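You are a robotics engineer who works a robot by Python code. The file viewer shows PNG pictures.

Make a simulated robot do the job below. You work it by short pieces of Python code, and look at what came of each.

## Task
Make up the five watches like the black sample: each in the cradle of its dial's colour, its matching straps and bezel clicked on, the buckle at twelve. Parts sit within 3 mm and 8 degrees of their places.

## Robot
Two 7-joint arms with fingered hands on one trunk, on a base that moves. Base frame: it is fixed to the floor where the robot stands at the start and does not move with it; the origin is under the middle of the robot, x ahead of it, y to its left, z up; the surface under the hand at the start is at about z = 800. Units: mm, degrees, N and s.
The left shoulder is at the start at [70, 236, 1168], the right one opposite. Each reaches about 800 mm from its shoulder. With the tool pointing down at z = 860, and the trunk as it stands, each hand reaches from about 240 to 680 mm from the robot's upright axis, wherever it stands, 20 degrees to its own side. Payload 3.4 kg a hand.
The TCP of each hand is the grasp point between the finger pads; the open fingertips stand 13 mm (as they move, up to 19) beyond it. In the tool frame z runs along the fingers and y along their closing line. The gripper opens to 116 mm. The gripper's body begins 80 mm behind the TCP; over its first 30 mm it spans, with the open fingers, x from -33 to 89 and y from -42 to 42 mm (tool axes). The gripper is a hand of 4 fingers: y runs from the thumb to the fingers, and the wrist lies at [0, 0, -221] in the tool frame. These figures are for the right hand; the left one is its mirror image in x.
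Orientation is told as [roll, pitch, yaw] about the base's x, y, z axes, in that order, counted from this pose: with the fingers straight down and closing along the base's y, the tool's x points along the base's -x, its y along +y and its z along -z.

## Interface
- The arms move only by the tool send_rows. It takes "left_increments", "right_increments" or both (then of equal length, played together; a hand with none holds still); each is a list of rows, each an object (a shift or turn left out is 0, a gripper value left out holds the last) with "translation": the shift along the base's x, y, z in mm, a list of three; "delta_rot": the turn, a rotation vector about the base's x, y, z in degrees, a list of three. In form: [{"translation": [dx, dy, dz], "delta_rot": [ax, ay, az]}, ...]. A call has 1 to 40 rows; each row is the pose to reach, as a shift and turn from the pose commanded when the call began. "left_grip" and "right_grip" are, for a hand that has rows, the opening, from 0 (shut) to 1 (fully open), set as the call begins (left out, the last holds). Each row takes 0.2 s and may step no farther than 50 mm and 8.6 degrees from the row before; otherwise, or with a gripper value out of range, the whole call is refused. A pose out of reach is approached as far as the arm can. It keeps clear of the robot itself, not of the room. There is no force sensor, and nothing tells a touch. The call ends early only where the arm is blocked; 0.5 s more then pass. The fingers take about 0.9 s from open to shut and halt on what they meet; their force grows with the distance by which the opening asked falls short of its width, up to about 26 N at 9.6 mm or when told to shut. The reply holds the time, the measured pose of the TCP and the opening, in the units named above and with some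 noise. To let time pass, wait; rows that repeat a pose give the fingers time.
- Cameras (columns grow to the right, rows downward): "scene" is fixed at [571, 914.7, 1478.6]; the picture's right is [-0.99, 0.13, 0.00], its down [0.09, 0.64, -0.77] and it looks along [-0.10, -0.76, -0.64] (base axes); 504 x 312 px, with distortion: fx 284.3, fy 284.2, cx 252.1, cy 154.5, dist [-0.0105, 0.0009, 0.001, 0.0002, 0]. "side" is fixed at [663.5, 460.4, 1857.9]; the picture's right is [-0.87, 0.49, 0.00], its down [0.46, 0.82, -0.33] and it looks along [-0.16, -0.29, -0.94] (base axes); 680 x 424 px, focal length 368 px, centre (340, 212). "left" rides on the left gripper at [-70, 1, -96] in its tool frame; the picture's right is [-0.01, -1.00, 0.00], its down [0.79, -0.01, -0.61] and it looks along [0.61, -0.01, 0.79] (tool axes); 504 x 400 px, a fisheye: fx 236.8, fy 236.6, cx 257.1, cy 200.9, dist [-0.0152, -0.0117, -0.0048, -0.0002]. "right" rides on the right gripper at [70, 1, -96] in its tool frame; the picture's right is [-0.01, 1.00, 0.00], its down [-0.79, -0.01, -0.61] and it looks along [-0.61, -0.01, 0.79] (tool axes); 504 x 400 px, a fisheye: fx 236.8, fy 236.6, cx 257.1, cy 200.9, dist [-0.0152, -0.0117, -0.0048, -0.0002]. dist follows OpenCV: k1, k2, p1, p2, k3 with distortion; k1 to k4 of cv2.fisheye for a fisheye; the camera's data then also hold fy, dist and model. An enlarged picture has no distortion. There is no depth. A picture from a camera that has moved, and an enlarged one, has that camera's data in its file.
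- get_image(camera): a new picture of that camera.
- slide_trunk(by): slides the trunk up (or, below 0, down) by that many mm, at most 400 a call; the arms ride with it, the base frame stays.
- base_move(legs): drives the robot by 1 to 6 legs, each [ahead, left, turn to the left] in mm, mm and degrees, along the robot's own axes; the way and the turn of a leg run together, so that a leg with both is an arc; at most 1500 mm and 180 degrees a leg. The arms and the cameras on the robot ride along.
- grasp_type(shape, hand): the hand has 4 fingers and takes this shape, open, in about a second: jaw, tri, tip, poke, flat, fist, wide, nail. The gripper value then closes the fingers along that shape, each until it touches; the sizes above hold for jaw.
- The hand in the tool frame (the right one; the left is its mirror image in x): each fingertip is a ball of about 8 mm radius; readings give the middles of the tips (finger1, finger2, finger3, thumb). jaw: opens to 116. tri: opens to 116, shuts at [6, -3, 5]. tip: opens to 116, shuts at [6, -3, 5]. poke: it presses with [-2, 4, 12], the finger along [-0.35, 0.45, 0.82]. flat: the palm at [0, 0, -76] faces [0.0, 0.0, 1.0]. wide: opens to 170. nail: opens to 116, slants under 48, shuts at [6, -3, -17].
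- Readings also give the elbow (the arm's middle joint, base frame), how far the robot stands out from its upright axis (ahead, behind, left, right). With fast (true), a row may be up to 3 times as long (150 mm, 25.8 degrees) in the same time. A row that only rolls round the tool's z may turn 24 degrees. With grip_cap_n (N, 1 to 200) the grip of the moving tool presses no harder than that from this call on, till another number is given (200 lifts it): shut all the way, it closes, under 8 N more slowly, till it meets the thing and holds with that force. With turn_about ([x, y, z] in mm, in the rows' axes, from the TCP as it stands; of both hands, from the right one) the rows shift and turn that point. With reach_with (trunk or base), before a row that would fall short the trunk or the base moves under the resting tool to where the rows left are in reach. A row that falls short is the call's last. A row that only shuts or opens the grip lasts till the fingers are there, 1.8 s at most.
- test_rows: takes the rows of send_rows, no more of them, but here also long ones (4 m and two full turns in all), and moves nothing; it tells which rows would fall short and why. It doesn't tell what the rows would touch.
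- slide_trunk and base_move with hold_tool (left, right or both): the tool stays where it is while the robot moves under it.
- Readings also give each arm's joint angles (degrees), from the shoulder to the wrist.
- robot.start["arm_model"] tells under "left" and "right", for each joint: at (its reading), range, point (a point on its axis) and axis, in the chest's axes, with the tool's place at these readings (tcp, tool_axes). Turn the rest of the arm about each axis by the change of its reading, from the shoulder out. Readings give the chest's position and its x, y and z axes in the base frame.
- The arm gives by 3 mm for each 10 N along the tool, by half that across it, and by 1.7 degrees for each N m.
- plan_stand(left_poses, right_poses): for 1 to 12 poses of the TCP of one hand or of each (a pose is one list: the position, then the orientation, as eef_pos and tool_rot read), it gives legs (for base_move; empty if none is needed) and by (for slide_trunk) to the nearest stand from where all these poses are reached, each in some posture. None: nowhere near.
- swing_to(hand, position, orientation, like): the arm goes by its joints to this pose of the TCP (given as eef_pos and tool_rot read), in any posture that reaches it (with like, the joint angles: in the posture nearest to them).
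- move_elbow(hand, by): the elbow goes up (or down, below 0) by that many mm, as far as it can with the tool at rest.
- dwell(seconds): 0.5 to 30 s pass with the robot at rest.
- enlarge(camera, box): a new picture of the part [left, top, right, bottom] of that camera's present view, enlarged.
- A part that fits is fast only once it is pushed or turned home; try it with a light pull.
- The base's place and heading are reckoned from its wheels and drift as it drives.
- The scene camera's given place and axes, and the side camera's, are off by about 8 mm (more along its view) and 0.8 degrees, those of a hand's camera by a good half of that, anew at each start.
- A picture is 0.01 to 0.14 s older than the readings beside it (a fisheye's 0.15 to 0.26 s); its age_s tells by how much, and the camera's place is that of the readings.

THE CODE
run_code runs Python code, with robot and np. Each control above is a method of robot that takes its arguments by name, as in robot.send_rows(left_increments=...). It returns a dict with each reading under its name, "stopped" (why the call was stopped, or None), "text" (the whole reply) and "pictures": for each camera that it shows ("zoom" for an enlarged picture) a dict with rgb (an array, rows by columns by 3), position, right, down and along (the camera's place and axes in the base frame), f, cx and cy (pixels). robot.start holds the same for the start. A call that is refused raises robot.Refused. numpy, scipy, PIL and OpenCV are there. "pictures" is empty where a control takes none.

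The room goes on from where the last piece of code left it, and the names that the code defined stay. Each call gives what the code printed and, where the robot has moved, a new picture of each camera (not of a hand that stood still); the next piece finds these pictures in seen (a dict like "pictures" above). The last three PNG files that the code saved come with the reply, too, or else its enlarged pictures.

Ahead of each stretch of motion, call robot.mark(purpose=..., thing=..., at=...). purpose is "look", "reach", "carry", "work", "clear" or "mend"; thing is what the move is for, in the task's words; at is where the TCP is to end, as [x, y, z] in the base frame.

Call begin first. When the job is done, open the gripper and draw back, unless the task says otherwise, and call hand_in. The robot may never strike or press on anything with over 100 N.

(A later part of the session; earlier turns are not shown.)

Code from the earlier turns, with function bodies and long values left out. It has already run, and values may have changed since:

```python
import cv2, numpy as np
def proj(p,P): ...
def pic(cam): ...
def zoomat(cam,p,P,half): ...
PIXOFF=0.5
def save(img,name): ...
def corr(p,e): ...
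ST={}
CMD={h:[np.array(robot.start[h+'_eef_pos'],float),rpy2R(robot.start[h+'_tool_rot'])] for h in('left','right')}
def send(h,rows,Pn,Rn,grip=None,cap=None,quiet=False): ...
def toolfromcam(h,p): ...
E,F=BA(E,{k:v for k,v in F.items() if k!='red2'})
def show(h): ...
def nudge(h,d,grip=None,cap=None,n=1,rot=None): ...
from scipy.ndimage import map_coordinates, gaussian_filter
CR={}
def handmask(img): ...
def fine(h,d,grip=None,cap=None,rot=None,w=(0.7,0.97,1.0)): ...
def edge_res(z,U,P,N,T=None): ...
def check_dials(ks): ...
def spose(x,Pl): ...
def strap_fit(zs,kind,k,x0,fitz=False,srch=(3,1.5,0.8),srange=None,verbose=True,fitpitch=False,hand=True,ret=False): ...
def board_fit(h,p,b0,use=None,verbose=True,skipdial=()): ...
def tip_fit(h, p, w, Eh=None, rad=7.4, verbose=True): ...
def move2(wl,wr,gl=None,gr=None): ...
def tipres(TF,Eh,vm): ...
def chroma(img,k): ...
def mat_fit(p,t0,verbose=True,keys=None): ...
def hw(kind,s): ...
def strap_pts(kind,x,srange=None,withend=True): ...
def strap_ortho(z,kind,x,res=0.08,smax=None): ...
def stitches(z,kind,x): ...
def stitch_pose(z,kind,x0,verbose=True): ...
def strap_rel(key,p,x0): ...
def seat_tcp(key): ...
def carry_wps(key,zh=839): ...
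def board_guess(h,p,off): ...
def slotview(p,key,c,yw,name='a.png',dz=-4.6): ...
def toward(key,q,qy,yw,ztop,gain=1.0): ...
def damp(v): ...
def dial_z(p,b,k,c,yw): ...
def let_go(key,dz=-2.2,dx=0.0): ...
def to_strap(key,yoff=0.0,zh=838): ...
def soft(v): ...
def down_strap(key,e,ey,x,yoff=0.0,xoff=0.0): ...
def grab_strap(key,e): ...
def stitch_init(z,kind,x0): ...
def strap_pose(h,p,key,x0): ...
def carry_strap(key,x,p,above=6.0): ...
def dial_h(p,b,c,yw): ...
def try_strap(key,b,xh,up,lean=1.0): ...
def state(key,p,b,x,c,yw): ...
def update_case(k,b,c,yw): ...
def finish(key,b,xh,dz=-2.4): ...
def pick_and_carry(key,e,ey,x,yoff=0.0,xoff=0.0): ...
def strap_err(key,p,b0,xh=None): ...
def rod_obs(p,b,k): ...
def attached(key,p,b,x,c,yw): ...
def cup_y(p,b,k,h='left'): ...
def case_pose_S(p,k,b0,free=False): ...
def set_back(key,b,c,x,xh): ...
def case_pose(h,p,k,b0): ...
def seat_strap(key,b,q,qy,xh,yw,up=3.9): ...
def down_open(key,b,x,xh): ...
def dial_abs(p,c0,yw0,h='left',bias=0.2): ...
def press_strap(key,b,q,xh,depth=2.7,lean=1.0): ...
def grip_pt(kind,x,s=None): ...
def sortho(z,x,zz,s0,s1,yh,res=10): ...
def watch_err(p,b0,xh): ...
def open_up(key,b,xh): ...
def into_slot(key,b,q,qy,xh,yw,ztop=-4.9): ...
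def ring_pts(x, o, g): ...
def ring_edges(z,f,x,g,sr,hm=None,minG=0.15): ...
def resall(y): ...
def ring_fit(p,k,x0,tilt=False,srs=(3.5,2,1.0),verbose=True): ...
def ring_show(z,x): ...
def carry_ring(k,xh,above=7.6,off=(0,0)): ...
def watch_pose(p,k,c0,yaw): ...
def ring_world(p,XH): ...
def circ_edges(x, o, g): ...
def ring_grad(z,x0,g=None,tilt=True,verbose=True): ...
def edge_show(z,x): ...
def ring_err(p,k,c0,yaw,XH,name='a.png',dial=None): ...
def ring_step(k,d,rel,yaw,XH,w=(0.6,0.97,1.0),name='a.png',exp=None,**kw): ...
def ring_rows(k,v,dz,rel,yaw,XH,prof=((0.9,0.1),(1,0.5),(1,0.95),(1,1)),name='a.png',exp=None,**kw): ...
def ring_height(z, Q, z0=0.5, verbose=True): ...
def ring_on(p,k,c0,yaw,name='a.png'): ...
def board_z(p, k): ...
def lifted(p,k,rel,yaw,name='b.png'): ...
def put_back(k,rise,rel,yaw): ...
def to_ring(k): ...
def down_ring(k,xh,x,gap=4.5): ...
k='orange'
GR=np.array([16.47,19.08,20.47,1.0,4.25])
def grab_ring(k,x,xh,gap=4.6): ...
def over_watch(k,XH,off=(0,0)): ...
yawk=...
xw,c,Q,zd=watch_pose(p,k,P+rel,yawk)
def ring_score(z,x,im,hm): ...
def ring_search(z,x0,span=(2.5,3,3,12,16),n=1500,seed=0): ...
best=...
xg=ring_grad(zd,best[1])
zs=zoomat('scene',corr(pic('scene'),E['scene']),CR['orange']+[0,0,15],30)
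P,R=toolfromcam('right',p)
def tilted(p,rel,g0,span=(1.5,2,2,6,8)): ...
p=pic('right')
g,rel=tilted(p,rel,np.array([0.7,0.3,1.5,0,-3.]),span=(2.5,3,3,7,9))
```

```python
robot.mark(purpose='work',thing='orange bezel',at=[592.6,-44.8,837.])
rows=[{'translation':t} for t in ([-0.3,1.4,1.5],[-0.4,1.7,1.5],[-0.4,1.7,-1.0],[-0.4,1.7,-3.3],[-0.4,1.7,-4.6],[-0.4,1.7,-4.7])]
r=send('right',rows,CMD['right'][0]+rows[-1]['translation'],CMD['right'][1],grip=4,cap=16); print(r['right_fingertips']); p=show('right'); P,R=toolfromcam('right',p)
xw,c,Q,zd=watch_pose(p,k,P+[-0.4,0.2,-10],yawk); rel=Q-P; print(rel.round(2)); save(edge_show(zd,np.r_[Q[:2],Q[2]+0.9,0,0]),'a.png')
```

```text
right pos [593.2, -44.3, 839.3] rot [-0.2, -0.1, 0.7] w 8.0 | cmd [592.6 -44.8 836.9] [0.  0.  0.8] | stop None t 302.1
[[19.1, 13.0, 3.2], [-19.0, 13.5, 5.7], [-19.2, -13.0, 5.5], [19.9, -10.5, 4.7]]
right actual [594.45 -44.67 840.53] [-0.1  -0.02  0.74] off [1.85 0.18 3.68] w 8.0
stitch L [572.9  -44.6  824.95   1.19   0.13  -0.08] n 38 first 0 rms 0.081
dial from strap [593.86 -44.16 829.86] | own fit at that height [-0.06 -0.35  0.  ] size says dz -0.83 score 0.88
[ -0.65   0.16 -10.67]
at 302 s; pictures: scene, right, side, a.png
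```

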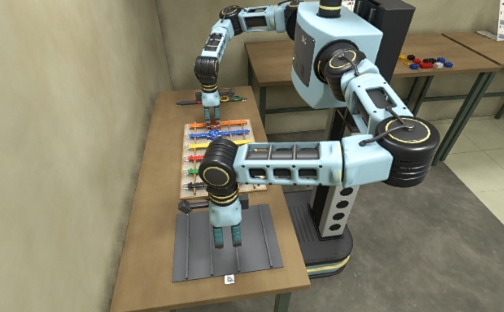

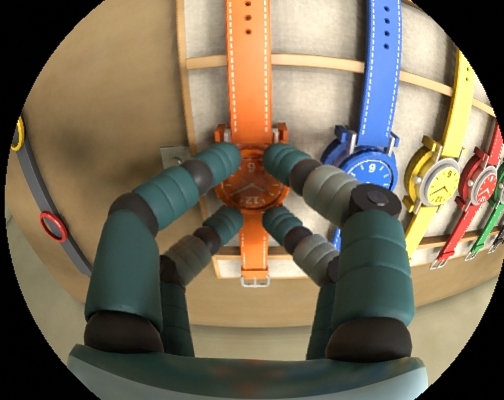

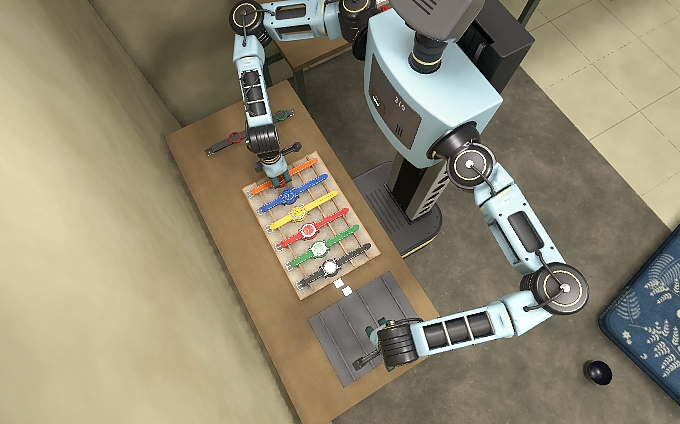

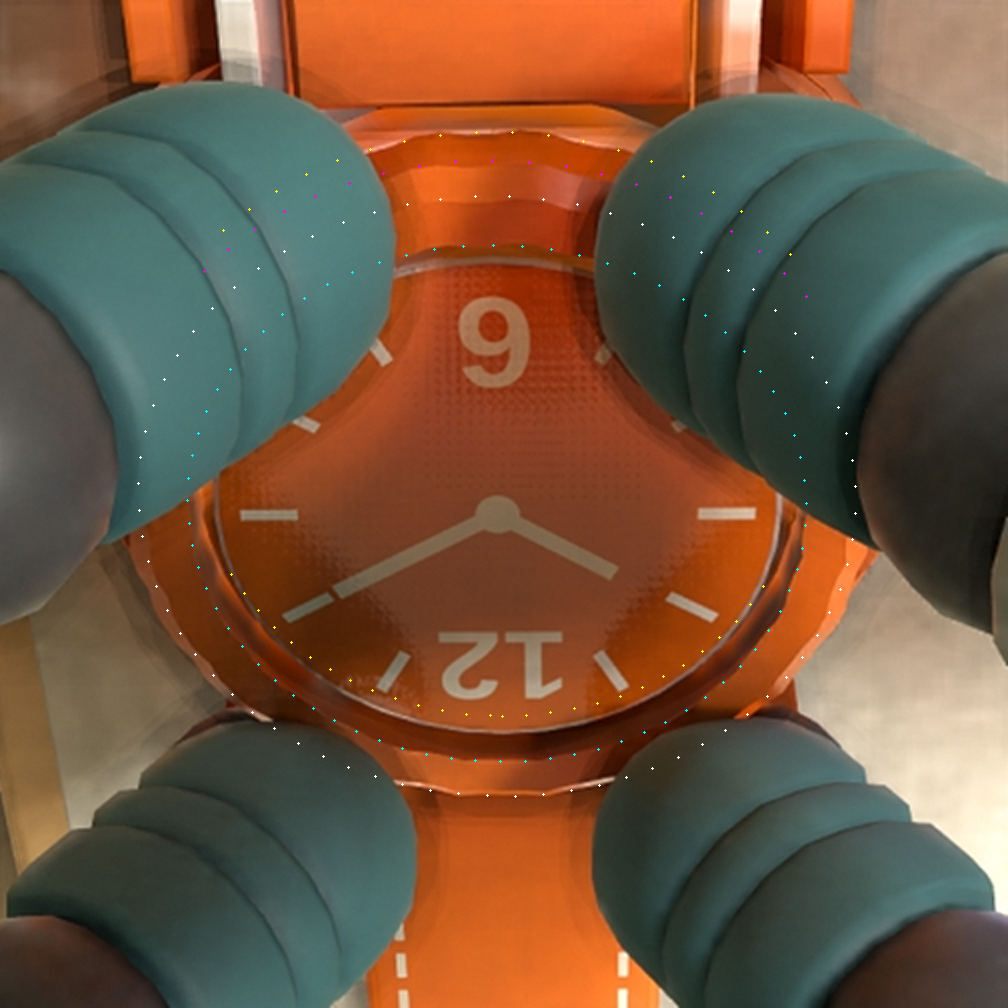

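```python
def try_ring(k,rel,yaw,free,up=2.1):
    # free: the TCP's height over the dial that the present command would give with nothing in the way
    dz=4.3-free; v=soft(rel[:2]+[0.5,0.0]); rows=[{'translation':[float(v[0]*a),float(v[1]*a),float(t)]} for a,t in((0,max(dz,0)+1.5),(0.8,dz+1.5),(1,dz+0.1),(1,dz))]
    r=send('right',rows,CMD['right'][0]+rows[-1]['translation'],CMD['right'][1],grip=31,cap=16); p=pic('right'); rise,rel,xw=lifted(p,k,np.array([0,0,-4.3]),yaw,'a.png')
    dz=rel[2]+4.2; r=nudge('right',[0,0,dz if dz<-0.3 else 0],grip=0,cap=6,n=1); print(r['right_fingertips'])
    r=fine('right',[0,0,up],w=(0.6,0.97,1.0)); p=pic('right'); return lifted(p,k,np.array([0,0,-4.0]),yaw)
yawk=xw[3]; rise,rel,xw=try_ring(k,rel,yawk,6.8)
```

```text
right pos [592.6, -43.2, 832.7] rot [-0.1, 0.1, 0.7] w 32.7 | cmd [592.5 -44.8 834.4] [0.  0.  0.8] | stop None t 303.3
stitch L [572.76 -44.85 825.19   1.13  -0.2   -0.  ] n 36 first 0 rms 0.018
dial from strap [593.69 -44.44 830.22] | own fit at that height [-0.14 -0.33  0.  ] size says dz -0.33 score 0.99
stitch L [571.2   19.2  825.17   1.41  -0.14  -0.09] n 55 first 0 rms 0.053
WATCH rose 0.04 pitch -0.06 | ring top over dial 1.05 y -0.03 | dial from TCP [ 0.34 -0.43 -4.39]
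right pos [592.6, -43.6, 832.6] rot [-0.1, 0.1, 0.7] w 21.1 | cmd [592.5 -44.8 834.4] [0.  0.  0.8] | stop None t 304.7
[[19.5, 17.4, 3.7], [-18.7, 18.6, 3.7], [-19.0, -17.4, 3.6], [18.9, -16.4, 4.5]]
right pos [592.9, -45.4, 836.1] rot [-0.1, 0.1, 0.7] w 21.2 | cmd [592.5 -44.8 836.5] [0.  0.  0.8] | stop None t 305.8
stitch L [572.49 -44.48 827.93   1.46  -0.47  -1.12] n 36 first 0 rms 0.014
dial from strap [593.39 -43.85 833.06] | own fit at that height [-0.05 -0.29  0.  ] size says dz 0.2 score 0.98
stitch L [570.41  19.37 826.49   1.36  -0.15  -0.1 ] n 54 first 0 rms 0.025
WATCH rose 1.56 pitch -0.32 | ring top over dial 1.04 y -0.09 | dial from TCP [ 0.08  0.38 -4.01]
at 306 s; pictures: scene, right, side, a.png, b.png
```

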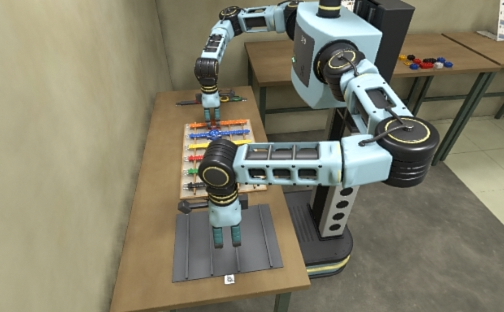

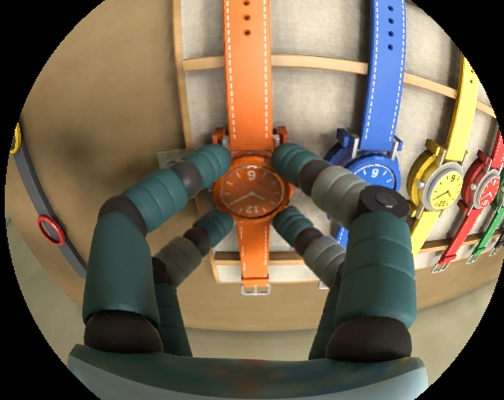

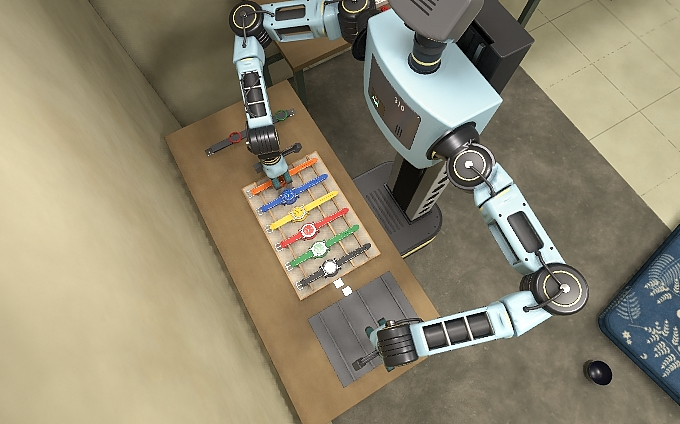

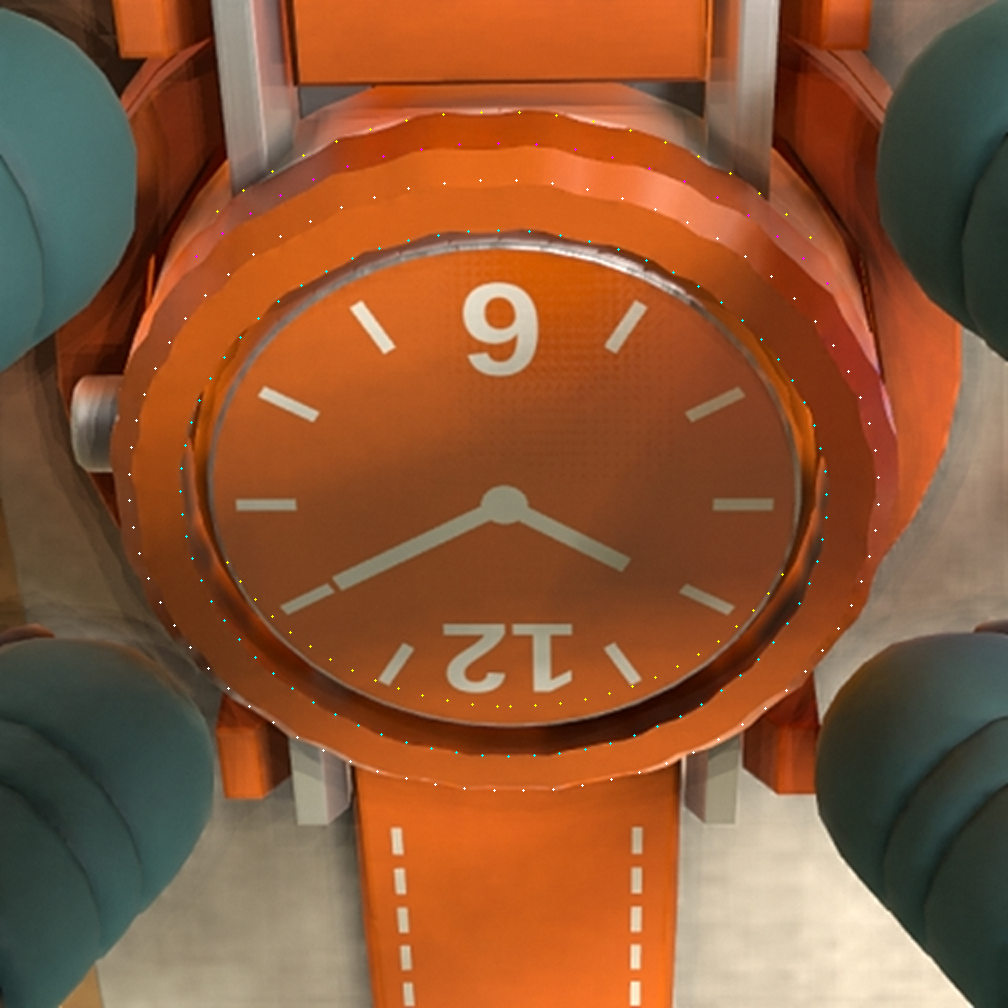

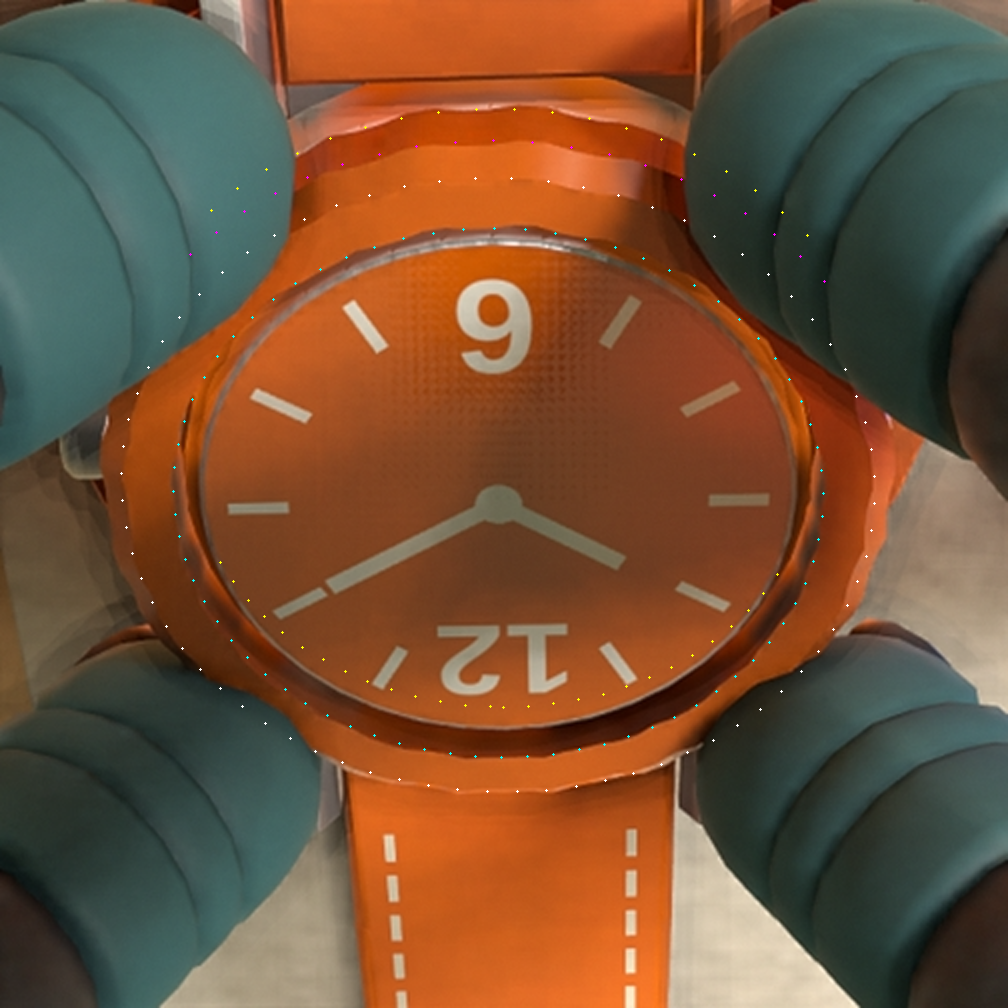

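```python
rise=put_back(k,rise,rel,yawk)
if abs(rise)<0.5:
    k='red'; x,xh=to_ring(k)
    if np.hypot(*xh[:2])<3.5 and abs(xh[2]+19.5)<2: x,xh=down_ring(k,xh,x,gap=3.9)
```

```text
right pos [593.3, -44.1, 834.8] rot [-0.1, 0.1, 0.6] w 21.2 | cmd [592.5 -44.8 834.7] [0.  0.  0.8] | stop None t 306.5
right pos [593.6, -44.3, 834.9] rot [-0.1, 0.1, 0.6] w 37.8 | cmd [592.5 -44.8 834.7] [0.  0.  0.8] | stop None t 307.5
stitch L [572.5  -44.6  824.74   1.44  -0.02  -0.15] n 36 first 0 rms 0.029
dial from strap [593.45 -44.06 829.71] | own fit at that height [-0.05 -0.29  0.  ] size says dz -0.11 score 0.99
stitch L [570.94  19.78 824.81   1.35  -0.1   -0.08] n 54 first 0 rms 0.024
WATCH rose -0.1 pitch 0.08 | ring top over dial 1.04 y -0.01 | dial from TCP [-0.59  0.18 -5.  ]
[[18.3, 26.1, 5.5], [-19.0, 26.3, 5.5], [-18.3, -26.1, 5.3], [18.7, -26.2, 4.0]]
right pos [650.4, -254.5, 832.6] rot [-0.1, 0.1, 0.7] w 37.8 | cmd [ 650.1 -253.7  834. ] [0.  0.  0.8] | stop None t 310.2
right actual [ 651.25 -254.13  833.49] [-0.04  0.09  0.77] off [ 1.15 -0.43 -0.51] w 37.8
ring red [ 652.34 -253.54  813.34   -0.     -0.  ] n 248 / 265 rms 0.184 | from TCP [  1.09   0.58 -20.15]
  ring by edges [-0.45 -0.    1.06 -0.   -0.  ] [(135, -0.01), (43, 0.06), (38, 0.03), (34, -0.11), (72, -0.01)]
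  by edges, from TCP [  0.64   0.58 -19.08]
right pos [649.3, -253.8, 817.3] rot [-0.1, 0.1, 0.6] w 37.8 | cmd [ 650.2 -253.5  818.8] [0.  0.  0.8] | stop None t 311.7
right actual [ 651.03 -254.11  818.75] [-0.04  0.05  0.62] off [ 0.82 -0.58 -0.07] w 37.8
ring red [ 652.24 -253.55  814.62   -0.      0.  ] n 240 / 259 rms 0.189 | from TCP [ 1.22  0.54 -4.13]
  ring by edges [-0.39 -0.04  0.85 -0.   -0.  ] [(136, -0.01), (45, 0.09), (37, 0.09), (37, -0.13), (98, -0.03)]
  by edges, from TCP [ 0.83  0.5  -3.28]
at 312 s; pictures: scene, right, side, b.png, a.png
```

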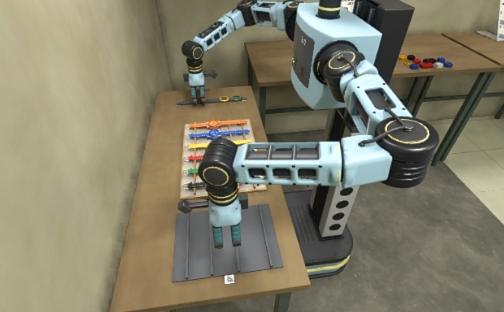

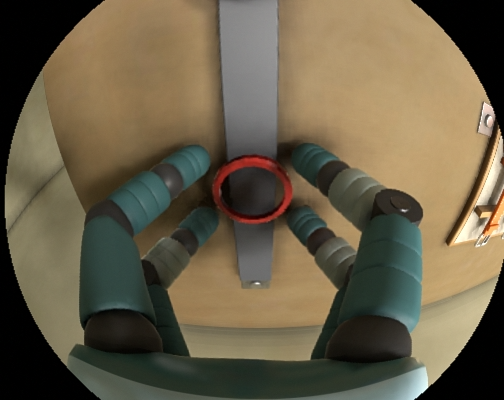

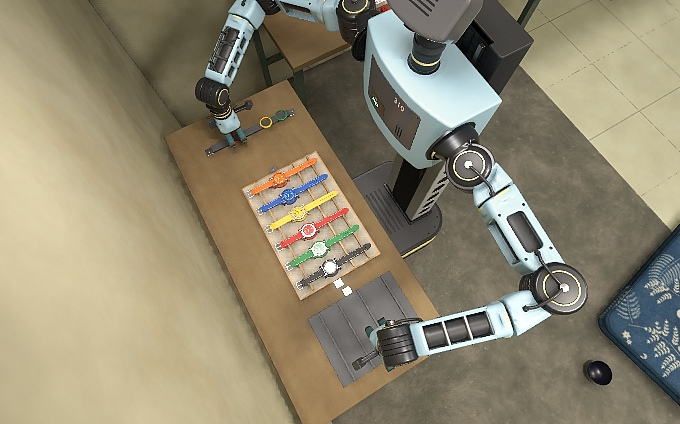

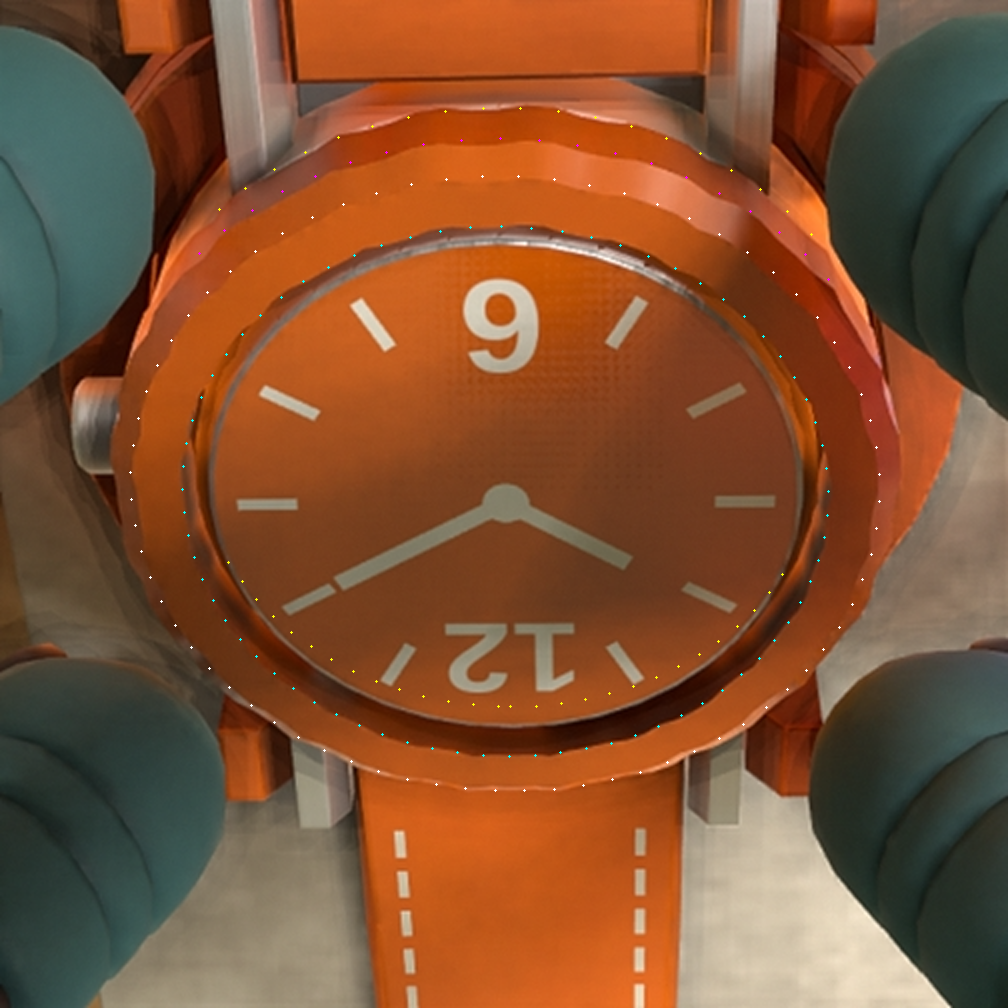

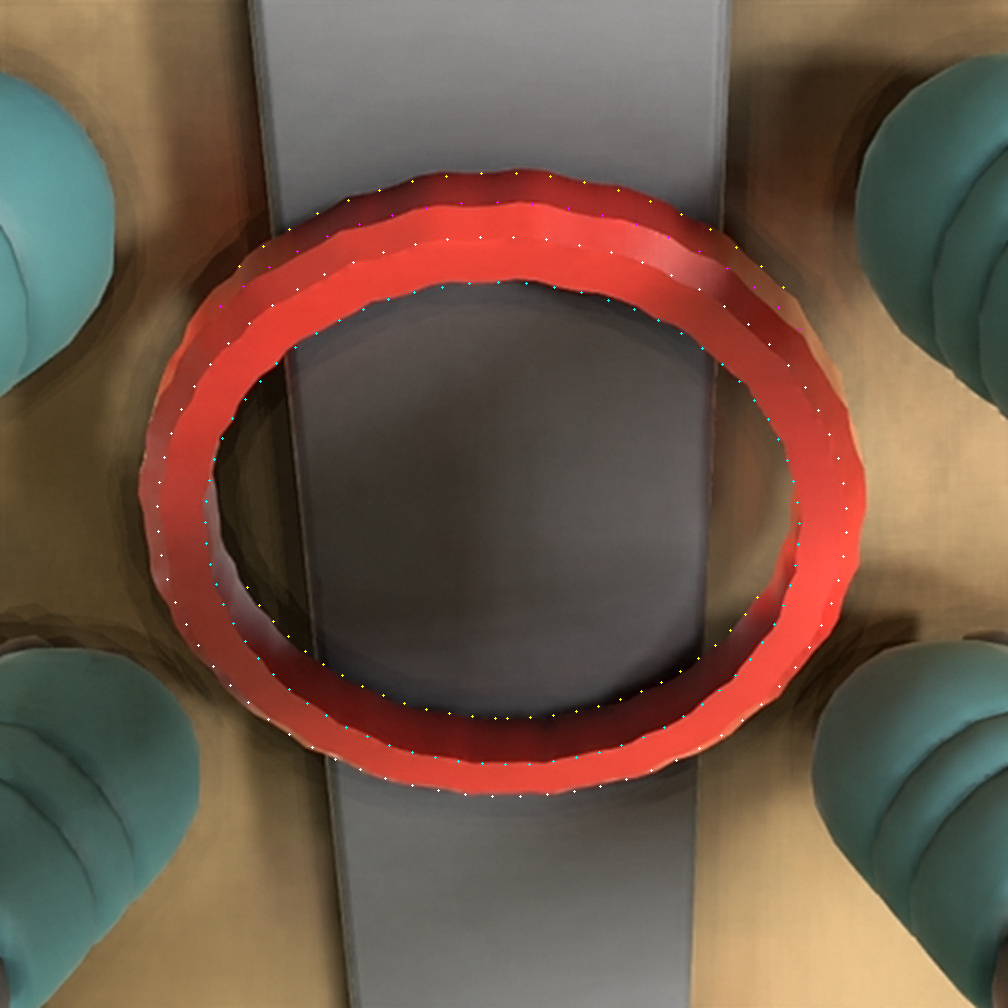

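```python
XH,ok=grab_ring(k,x,xh,gap=3.3)
if ok and XH[2]>-4.3: e,XH,rel,xw=over_watch(k,XH,off=(0.3,0.3)); yawk=xw[3]
```

```text
right pos [649.3, -253.7, 817.3] rot [-0.1, 0.1, 0.7] w 20.9 | cmd [ 650.6 -253.3  818.8] [0.  0.  0.8] | stop None t 313.0
[[18.7, 17.4, 3.7], [-19.5, 16.8, 3.5], [-18.7, -17.3, 3.6], [19.1, -18.8, 4.5]]
ring red [ 650.68 -254.22  815.27   -0.     -0.  ] n 203 / 216 rms 0.191 | from TCP [-0.35 -0.24 -3.58]
  ring by edges [-0.27  0.    0.61 -0.31  0.07] [(135, 0.01), (41, 0.08), (23, 0.11), (22, -0.14), (62, -0.07)]
  in hand [-0.62 -0.23 -2.97] tilt [-0.3  0.1]
right pos [590.4, 149.3, 839.0] rot [-0.1, 0.1, 0.7] w 21.0 | cmd [590.1 148.2 839.5] [0.  0.  0.8] | stop None t 316.9
right actual [591.05 148.55 839.36] [-0.13  0.04  0.71] off [ 0.96  0.4  -0.11] w 21.0
stitch L [571.   147.16 824.56   0.45  -0.14  -0.03] n 38 first 0 rms 0.018
dial from strap [591.94 147.33 829.57] | own fit at that height [-0.07  0.05  0.  ] size says dz -0.63 score 0.95
  ring by edges [ 0.35 -0.22 -0.34 -1.01  0.37] [(117, 0.05), (38, 0.06), (3, 0.44), (17, -0.11), (79, -0.08)]
RING from dial [-1.12  0.73  6.48] tilt [-1.   0.4] in hand [-0.27 -0.46 -3.31] | dial from TCP [ 0.85 -1.19 -9.79]
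at 317 s; pictures: scene, right, side, c.png, a.png
```

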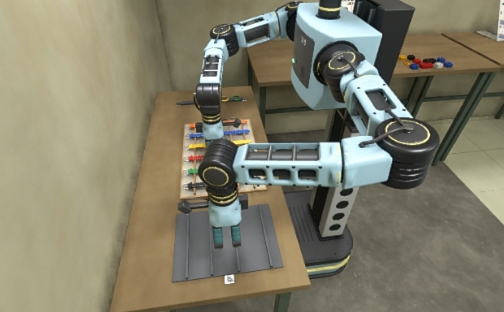

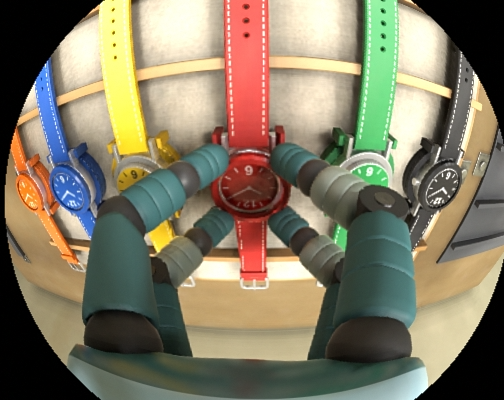

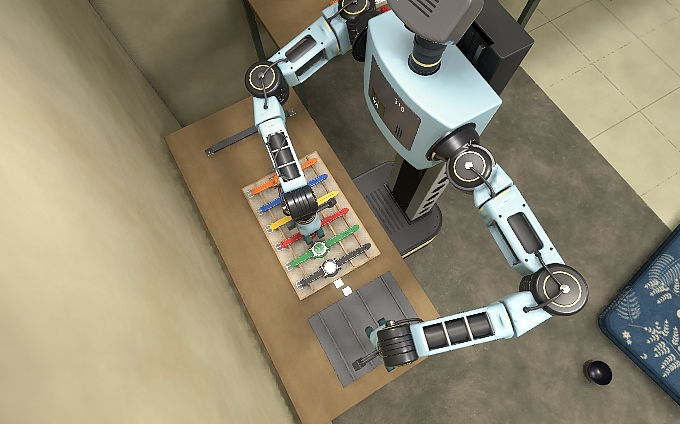

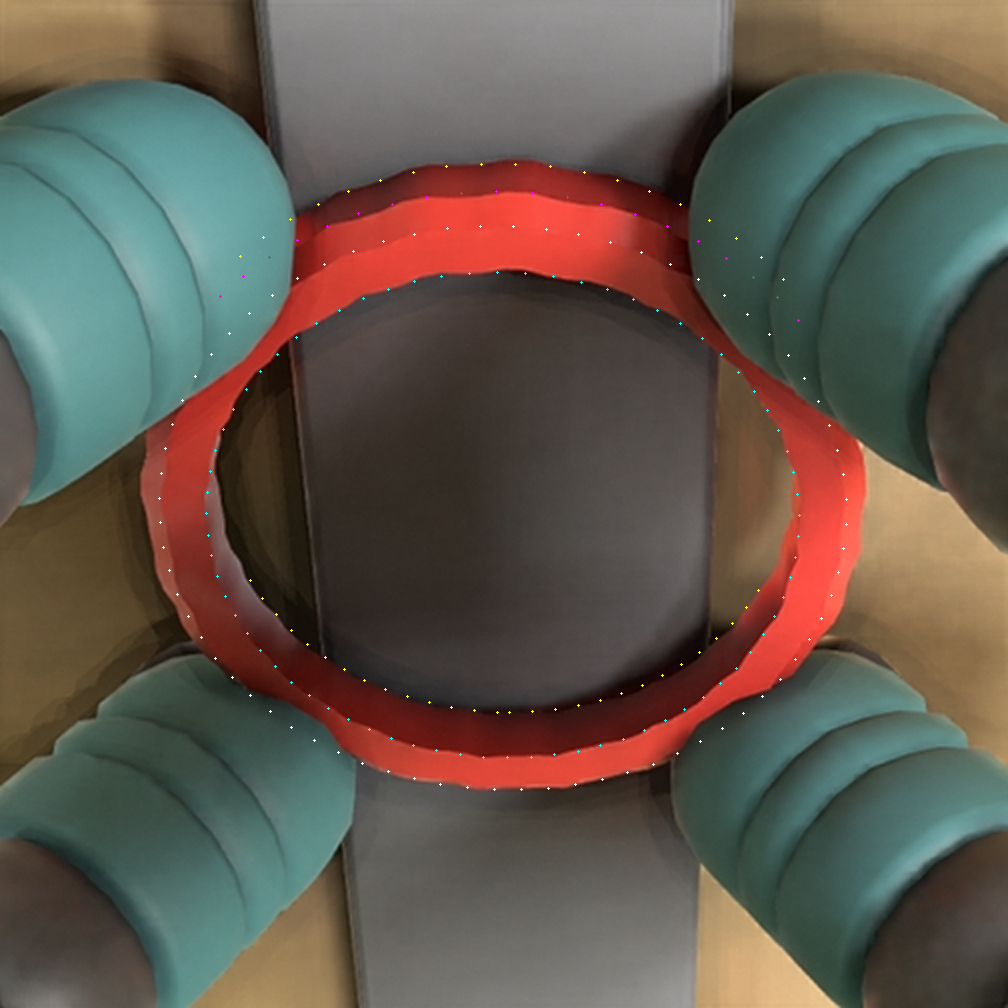

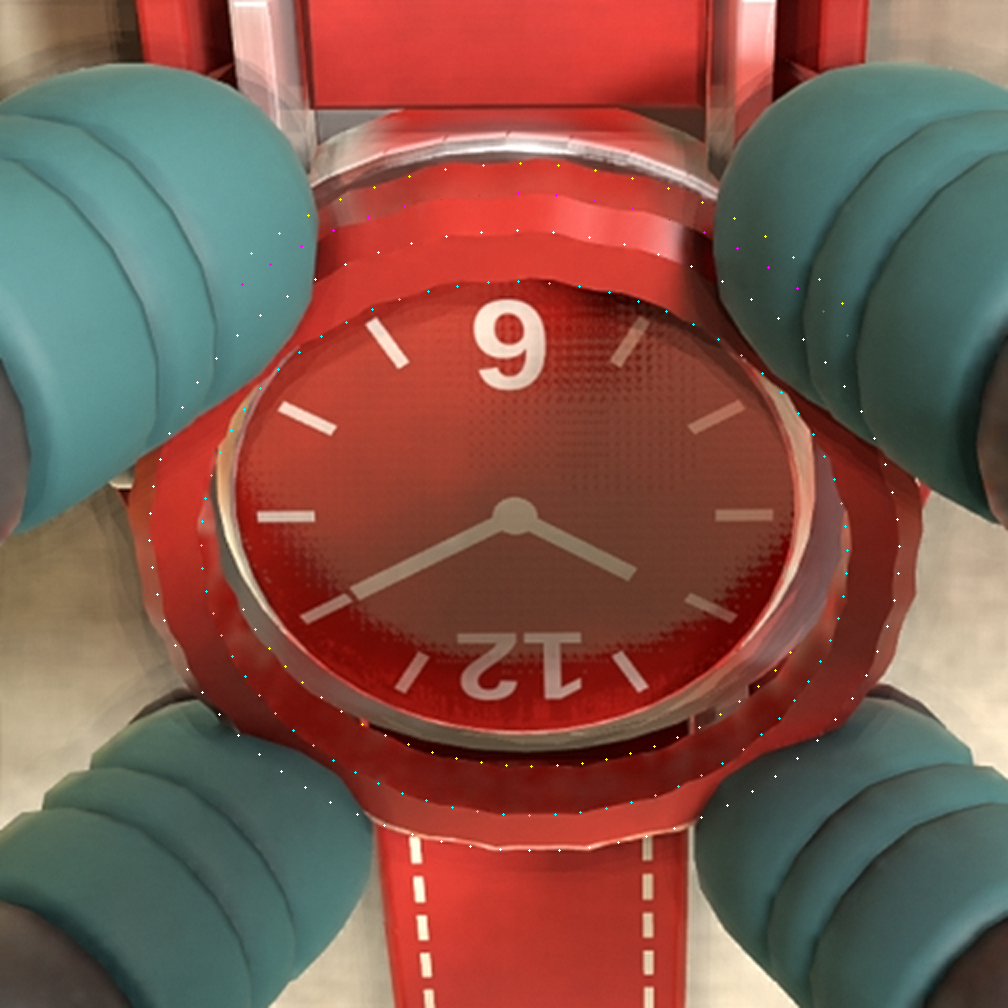

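```python
def engage(k,e,XH,rel,yaw):
    robot.mark(purpose='work',thing=k+' bezel',at=[float(t) for t in CMD['right'][0]-[e[0],e[1],e[2]-1.3]])
    for i in range(3):
        v=np.array([0.35-e[0],-e[1]])
        if i and np.hypot(*v)<0.95: break
        e,XH,rel,xw,p=ring_rows(k,soft(v)*1.25 if i==0 else v*0.6,min(4.6-e[2],0),rel,yaw,XH,prof=((0.8,0.5),(1,0.97),(1,1)))
    else: print('not centred'); return False,rel
    v=np.array([0.35-e[0],-e[1]])*0.65; dz=rel[2]+4.9
    rows=[{'translation':[float(v[0]*a),float(v[1]*a),float(dz*f)]} for a,f in((0.9,0.1),(1,0.55),(1,0.96),(1,1))]
    r=send('right',rows,CMD['right'][0]+rows[-1]['translation'],CMD['right'][1]); p=pic('right'); P,R=toolfromcam('right',p)
    xw,c,Q,zd=watch_pose(p,k,P+[0,0,-4.9],yaw); rel=Q-P; print('dial from TCP',rel.round(2),'ring in hand was',XH.round(2)); save(edge_show(zd,ring_world(p,XH)),'b.png')
    return rel[2]>-5.9,rel
ok,rel=engage(k,e,XH,rel,yawk); print(ok)
```

```text
right pos [591.2, 148.5, 836.2] rot [-0.1, 0.1, 0.7] w 21.0 | cmd [590.9 147.7 837.6] [0.  0.  0.8] | stop None t 317.9
right actual [592.43 148.49 838.3 ] [-0.1  -0.08  0.7 ] off [1.52 0.75 0.71] w 21.0
stitch L [570.51 148.2  825.79   0.47  -0.2   -0.1 ] n 36 first 0 rms 0.013
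dial from strap [591.44 148.38 830.83] | own fit at that height [-0.08  0.01  0.  ] size says dz -0.73 score 0.93
  ring by edges [-0.   -0.05  0.03 -1.11  0.91] [(113, 0.02), (43, 0.05), (16, 0.19), (21, -0.06), (75, -0.08)]
RING from dial [ 0.76 -0.41  4.19] tilt [-1.1  0.9] in hand [-0.28 -0.51 -3.28] | dial from TCP [-1.03 -0.1  -7.47]
right pos [591.0, 146.8, 835.5] rot [-0.1, 0.1, 0.7] w 20.9 | cmd [590.7 148.  835. ] [0.  0.  0.8] | stop None t 319.0
stitch L [569.98 145.63 825.44   0.59  -0.09   0.02] n 36 first 0 rms 0.014
dial from strap [590.92 145.85 830.44] | own fit at that height [-0.1   0.01  0.  ] size says dz -0.31 score 0.99
dial from TCP [-0.63 -0.75 -5.61] ring in hand was [-0.28 -0.51 -3.28]
True
at 319 s; pictures: scene, right, side, a.png, b.png
```

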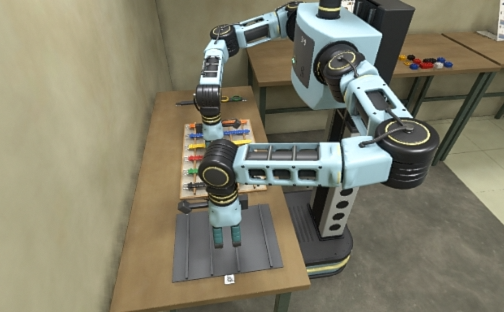

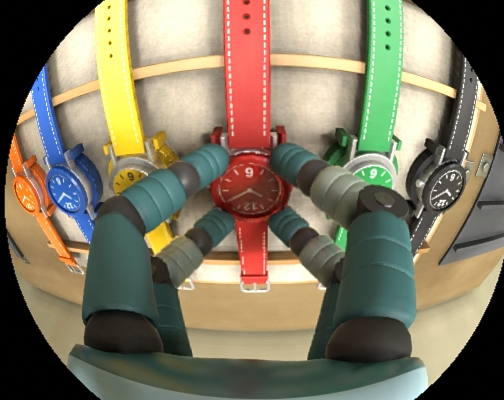

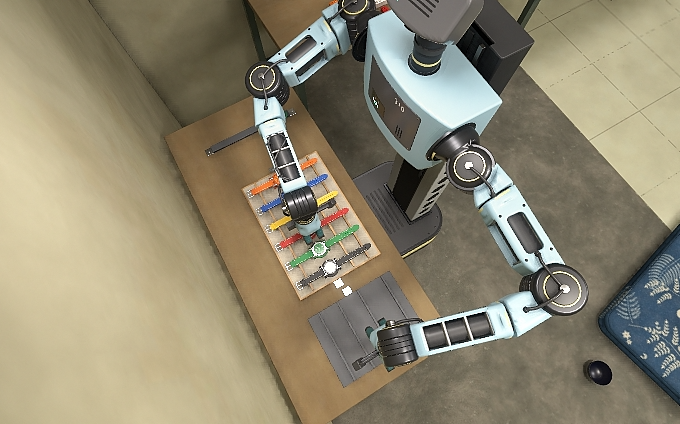

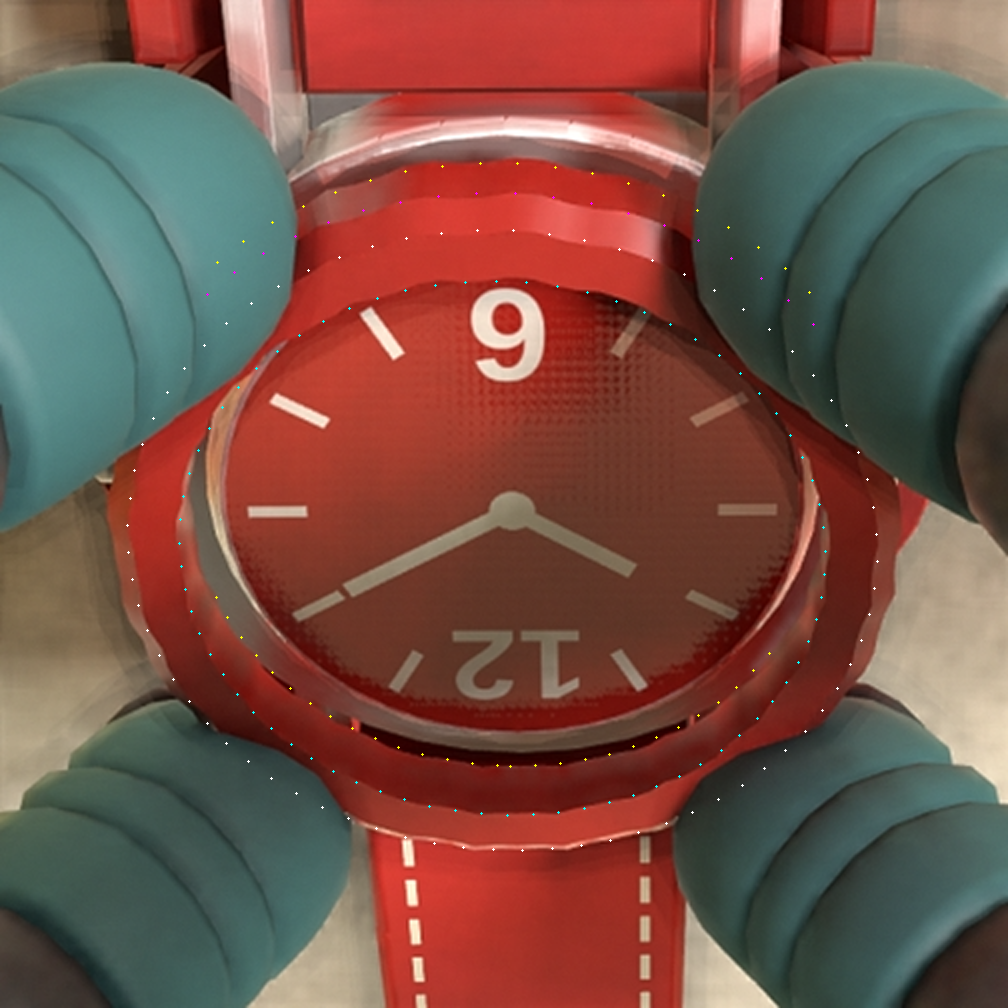

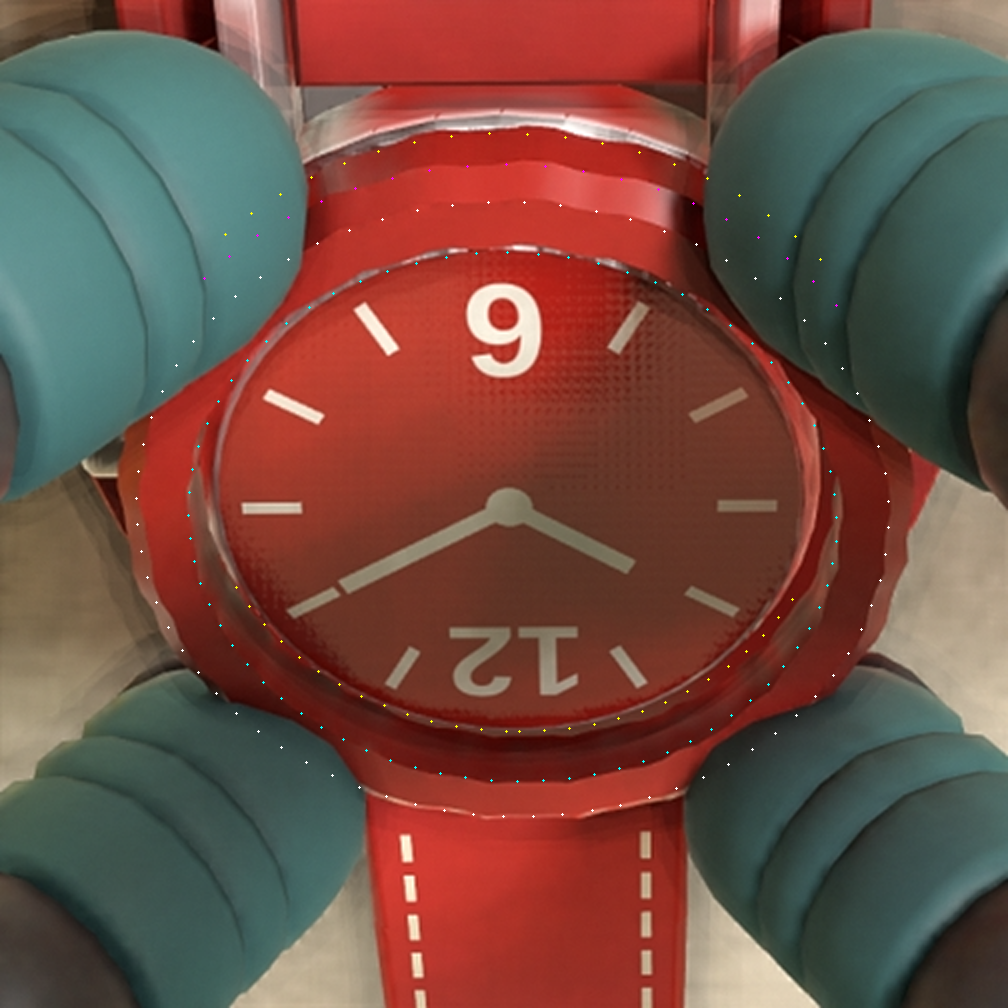

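```python
def press_ring(k,rel,yaw):
    up=12.8+rel[2]; rows=[{'translation':[0,0,float(t)]} for t in(0.08*up,0.7*up,up)]
    r=send('right',rows,CMD['right'][0]+rows[-1]['translation'],CMD['right'][1],grip=29,cap=16); p=pic('right'); P,R=toolfromcam('right',p)
    xw,c,Q,zd=watch_pose(p,k,P+[rel[0],rel[1],-12.6],yaw); rel=Q-P; xg=ring_grad(zd,np.r_[Q[:2],Q[2]+1.0,0,0]); g=np.r_[xg[:3]-Q,xg[3:]]; save(edge_show(zd,xg),'c.png'); print('loose ring',g.round(2),'dial from TCP',rel.round(2))
    if abs(g[2]+g[0]/0.72-1.1)>1.0 or np.abs(g[3:]).max()>2.2 or abs(g[1])>0.9: print('RING NOT DOWN'); return None
    v=soft(rel[:2]+[0.3,0]); dz=rel[2]+6.6
    rows=[{'translation':[float(v[0]*a),float(v[1]*a),float(dz*f)]} for a,f in((0.8,0.0),(1,0.3),(1,0.7),(1,0.97),(1,1))]
    r=send('right',rows,CMD['right'][0]+rows[-1]['translation'],CMD['right'][1],grip=4,cap=16); p=pic('right'); P,R=toolfromcam('right',p)
    xw,c,Q,zd=watch_pose(p,k,P+[0,0,-10.5],yaw); rel=Q-P; print('pressing: dial from TCP',rel.round(2),'so about',round((-rel[2]-6.6)/0.3),'N'); return rel
rel2=press_ring(k,rel,yawk)
if rel2 is not None: rise,rel,xw=try_ring(k,rel2,yawk,6.6)
```

```text
right pos [590.3, 148.6, 841.0] rot [-0.1, 0.1, 0.7] w 28.1 | cmd [590.7 148.  842.2] [0.  0.  0.8] | stop None t 320.4
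stitch L [570.57 146.64 825.44   0.33  -0.19  -0.07] n 38 first 0 rms 0.042
dial from strap [591.5  146.77 830.47] | own fit at that height [-0.14 -0.03  0.  ] size says dz -0.29 score 0.99
  ring by edges [ 0.24 -0.21 -1.18 -0.76  0.37] [(112, -0.0), (9, 0.25), (31, 0.17), (35, -0.12), (107, -0.02)]
loose ring [ 0.24 -0.21 -0.18 -0.76  0.37] dial from TCP [ -1.18  -0.85 -10.05]
right pos [590.5, 148.6, 840.4] rot [-0.1, 0.1, 0.6] w 8.2 | cmd [590.3 147.6 838.8] [0.  0.  0.8] | stop None t 322.9
stitch L [571.01 147.52 824.39   0.62   0.01  -0.02] n 38 first 0 rms 0.023
dial from strap [591.96 147.75 829.35] | own fit at that height [-0.1  -0.02  0.  ] size says dz -0.66 score 0.85
pressing: dial from TCP [ -0.11   0.28 -11.87] so about 18 N
right pos [591.9, 148.8, 835.1] rot [-0.1, 0.1, 0.7] w 30.4 | cmd [590.4 147.8 836.5] [0.  0.  0.8] | stop None t 324.2
stitch L [571.07 146.83 823.52   0.67   0.05   0.01] n 36 first 0 rms 0.017
dial from strap [592.02 147.07 828.46] | own fit at that height [-0.05  0.01  0.  ] size says dz -0.17 score 0.99
stitch L [572.05  82.85 823.54   0.99   0.04   0.02] n 56 first 0 rms 0.025
stitch L [570.13 210.83 823.62   1.94  -0.07  -0.03] n 56 first 0 rms 0.028
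WATCH rose -0.09 pitch 0.07 | ring top over dial 1.01 y -0.03 | dial from TCP [-0.17 -0.83 -6.22]
right pos [590.3, 149.3, 834.8] rot [-0.1, 0.1, 0.6] w 18.8 | cmd [590.4 147.8 834.4] [0.  0.  0.8] | stop None t 325.0
[[18.4, 17.8, 4.4], [-19.0, 19.0, 4.0], [-19.2, -18.2, 5.3], [18.7, -19.1, 4.8]]
right pos [590.5, 148.9, 835.0] rot [-0.2, 0.1, 0.7] w 19.8 | cmd [590.4 147.8 836.5] [0.  0.  0.8] | stop None t 325.7
stitch L [570.5  147.87 825.45   0.86  -0.24  -0.17] n 36 first 0 rms 0.038
dial from strap [591.42 148.2  830.5 ] | own fit at that height [-0.09  0.01  0.  ] size says dz -0.12 score 0.99
stitch L [571.52  83.92 825.62   1.    -0.14  -0.11] n 56 first 0 rms 0.021
stitch L [569.63 211.86 825.38   1.93  -0.2   -0.2 ] n 54 first 0 rms 0.022
WATCH rose -0.02 pitch -0.07 | ring top over dial 1.02 y -0.03 | dial from TCP [-0.71 -0.04 -4.62]
at 326 s; pictures: scene, side, c.png, a.png, b.png
```

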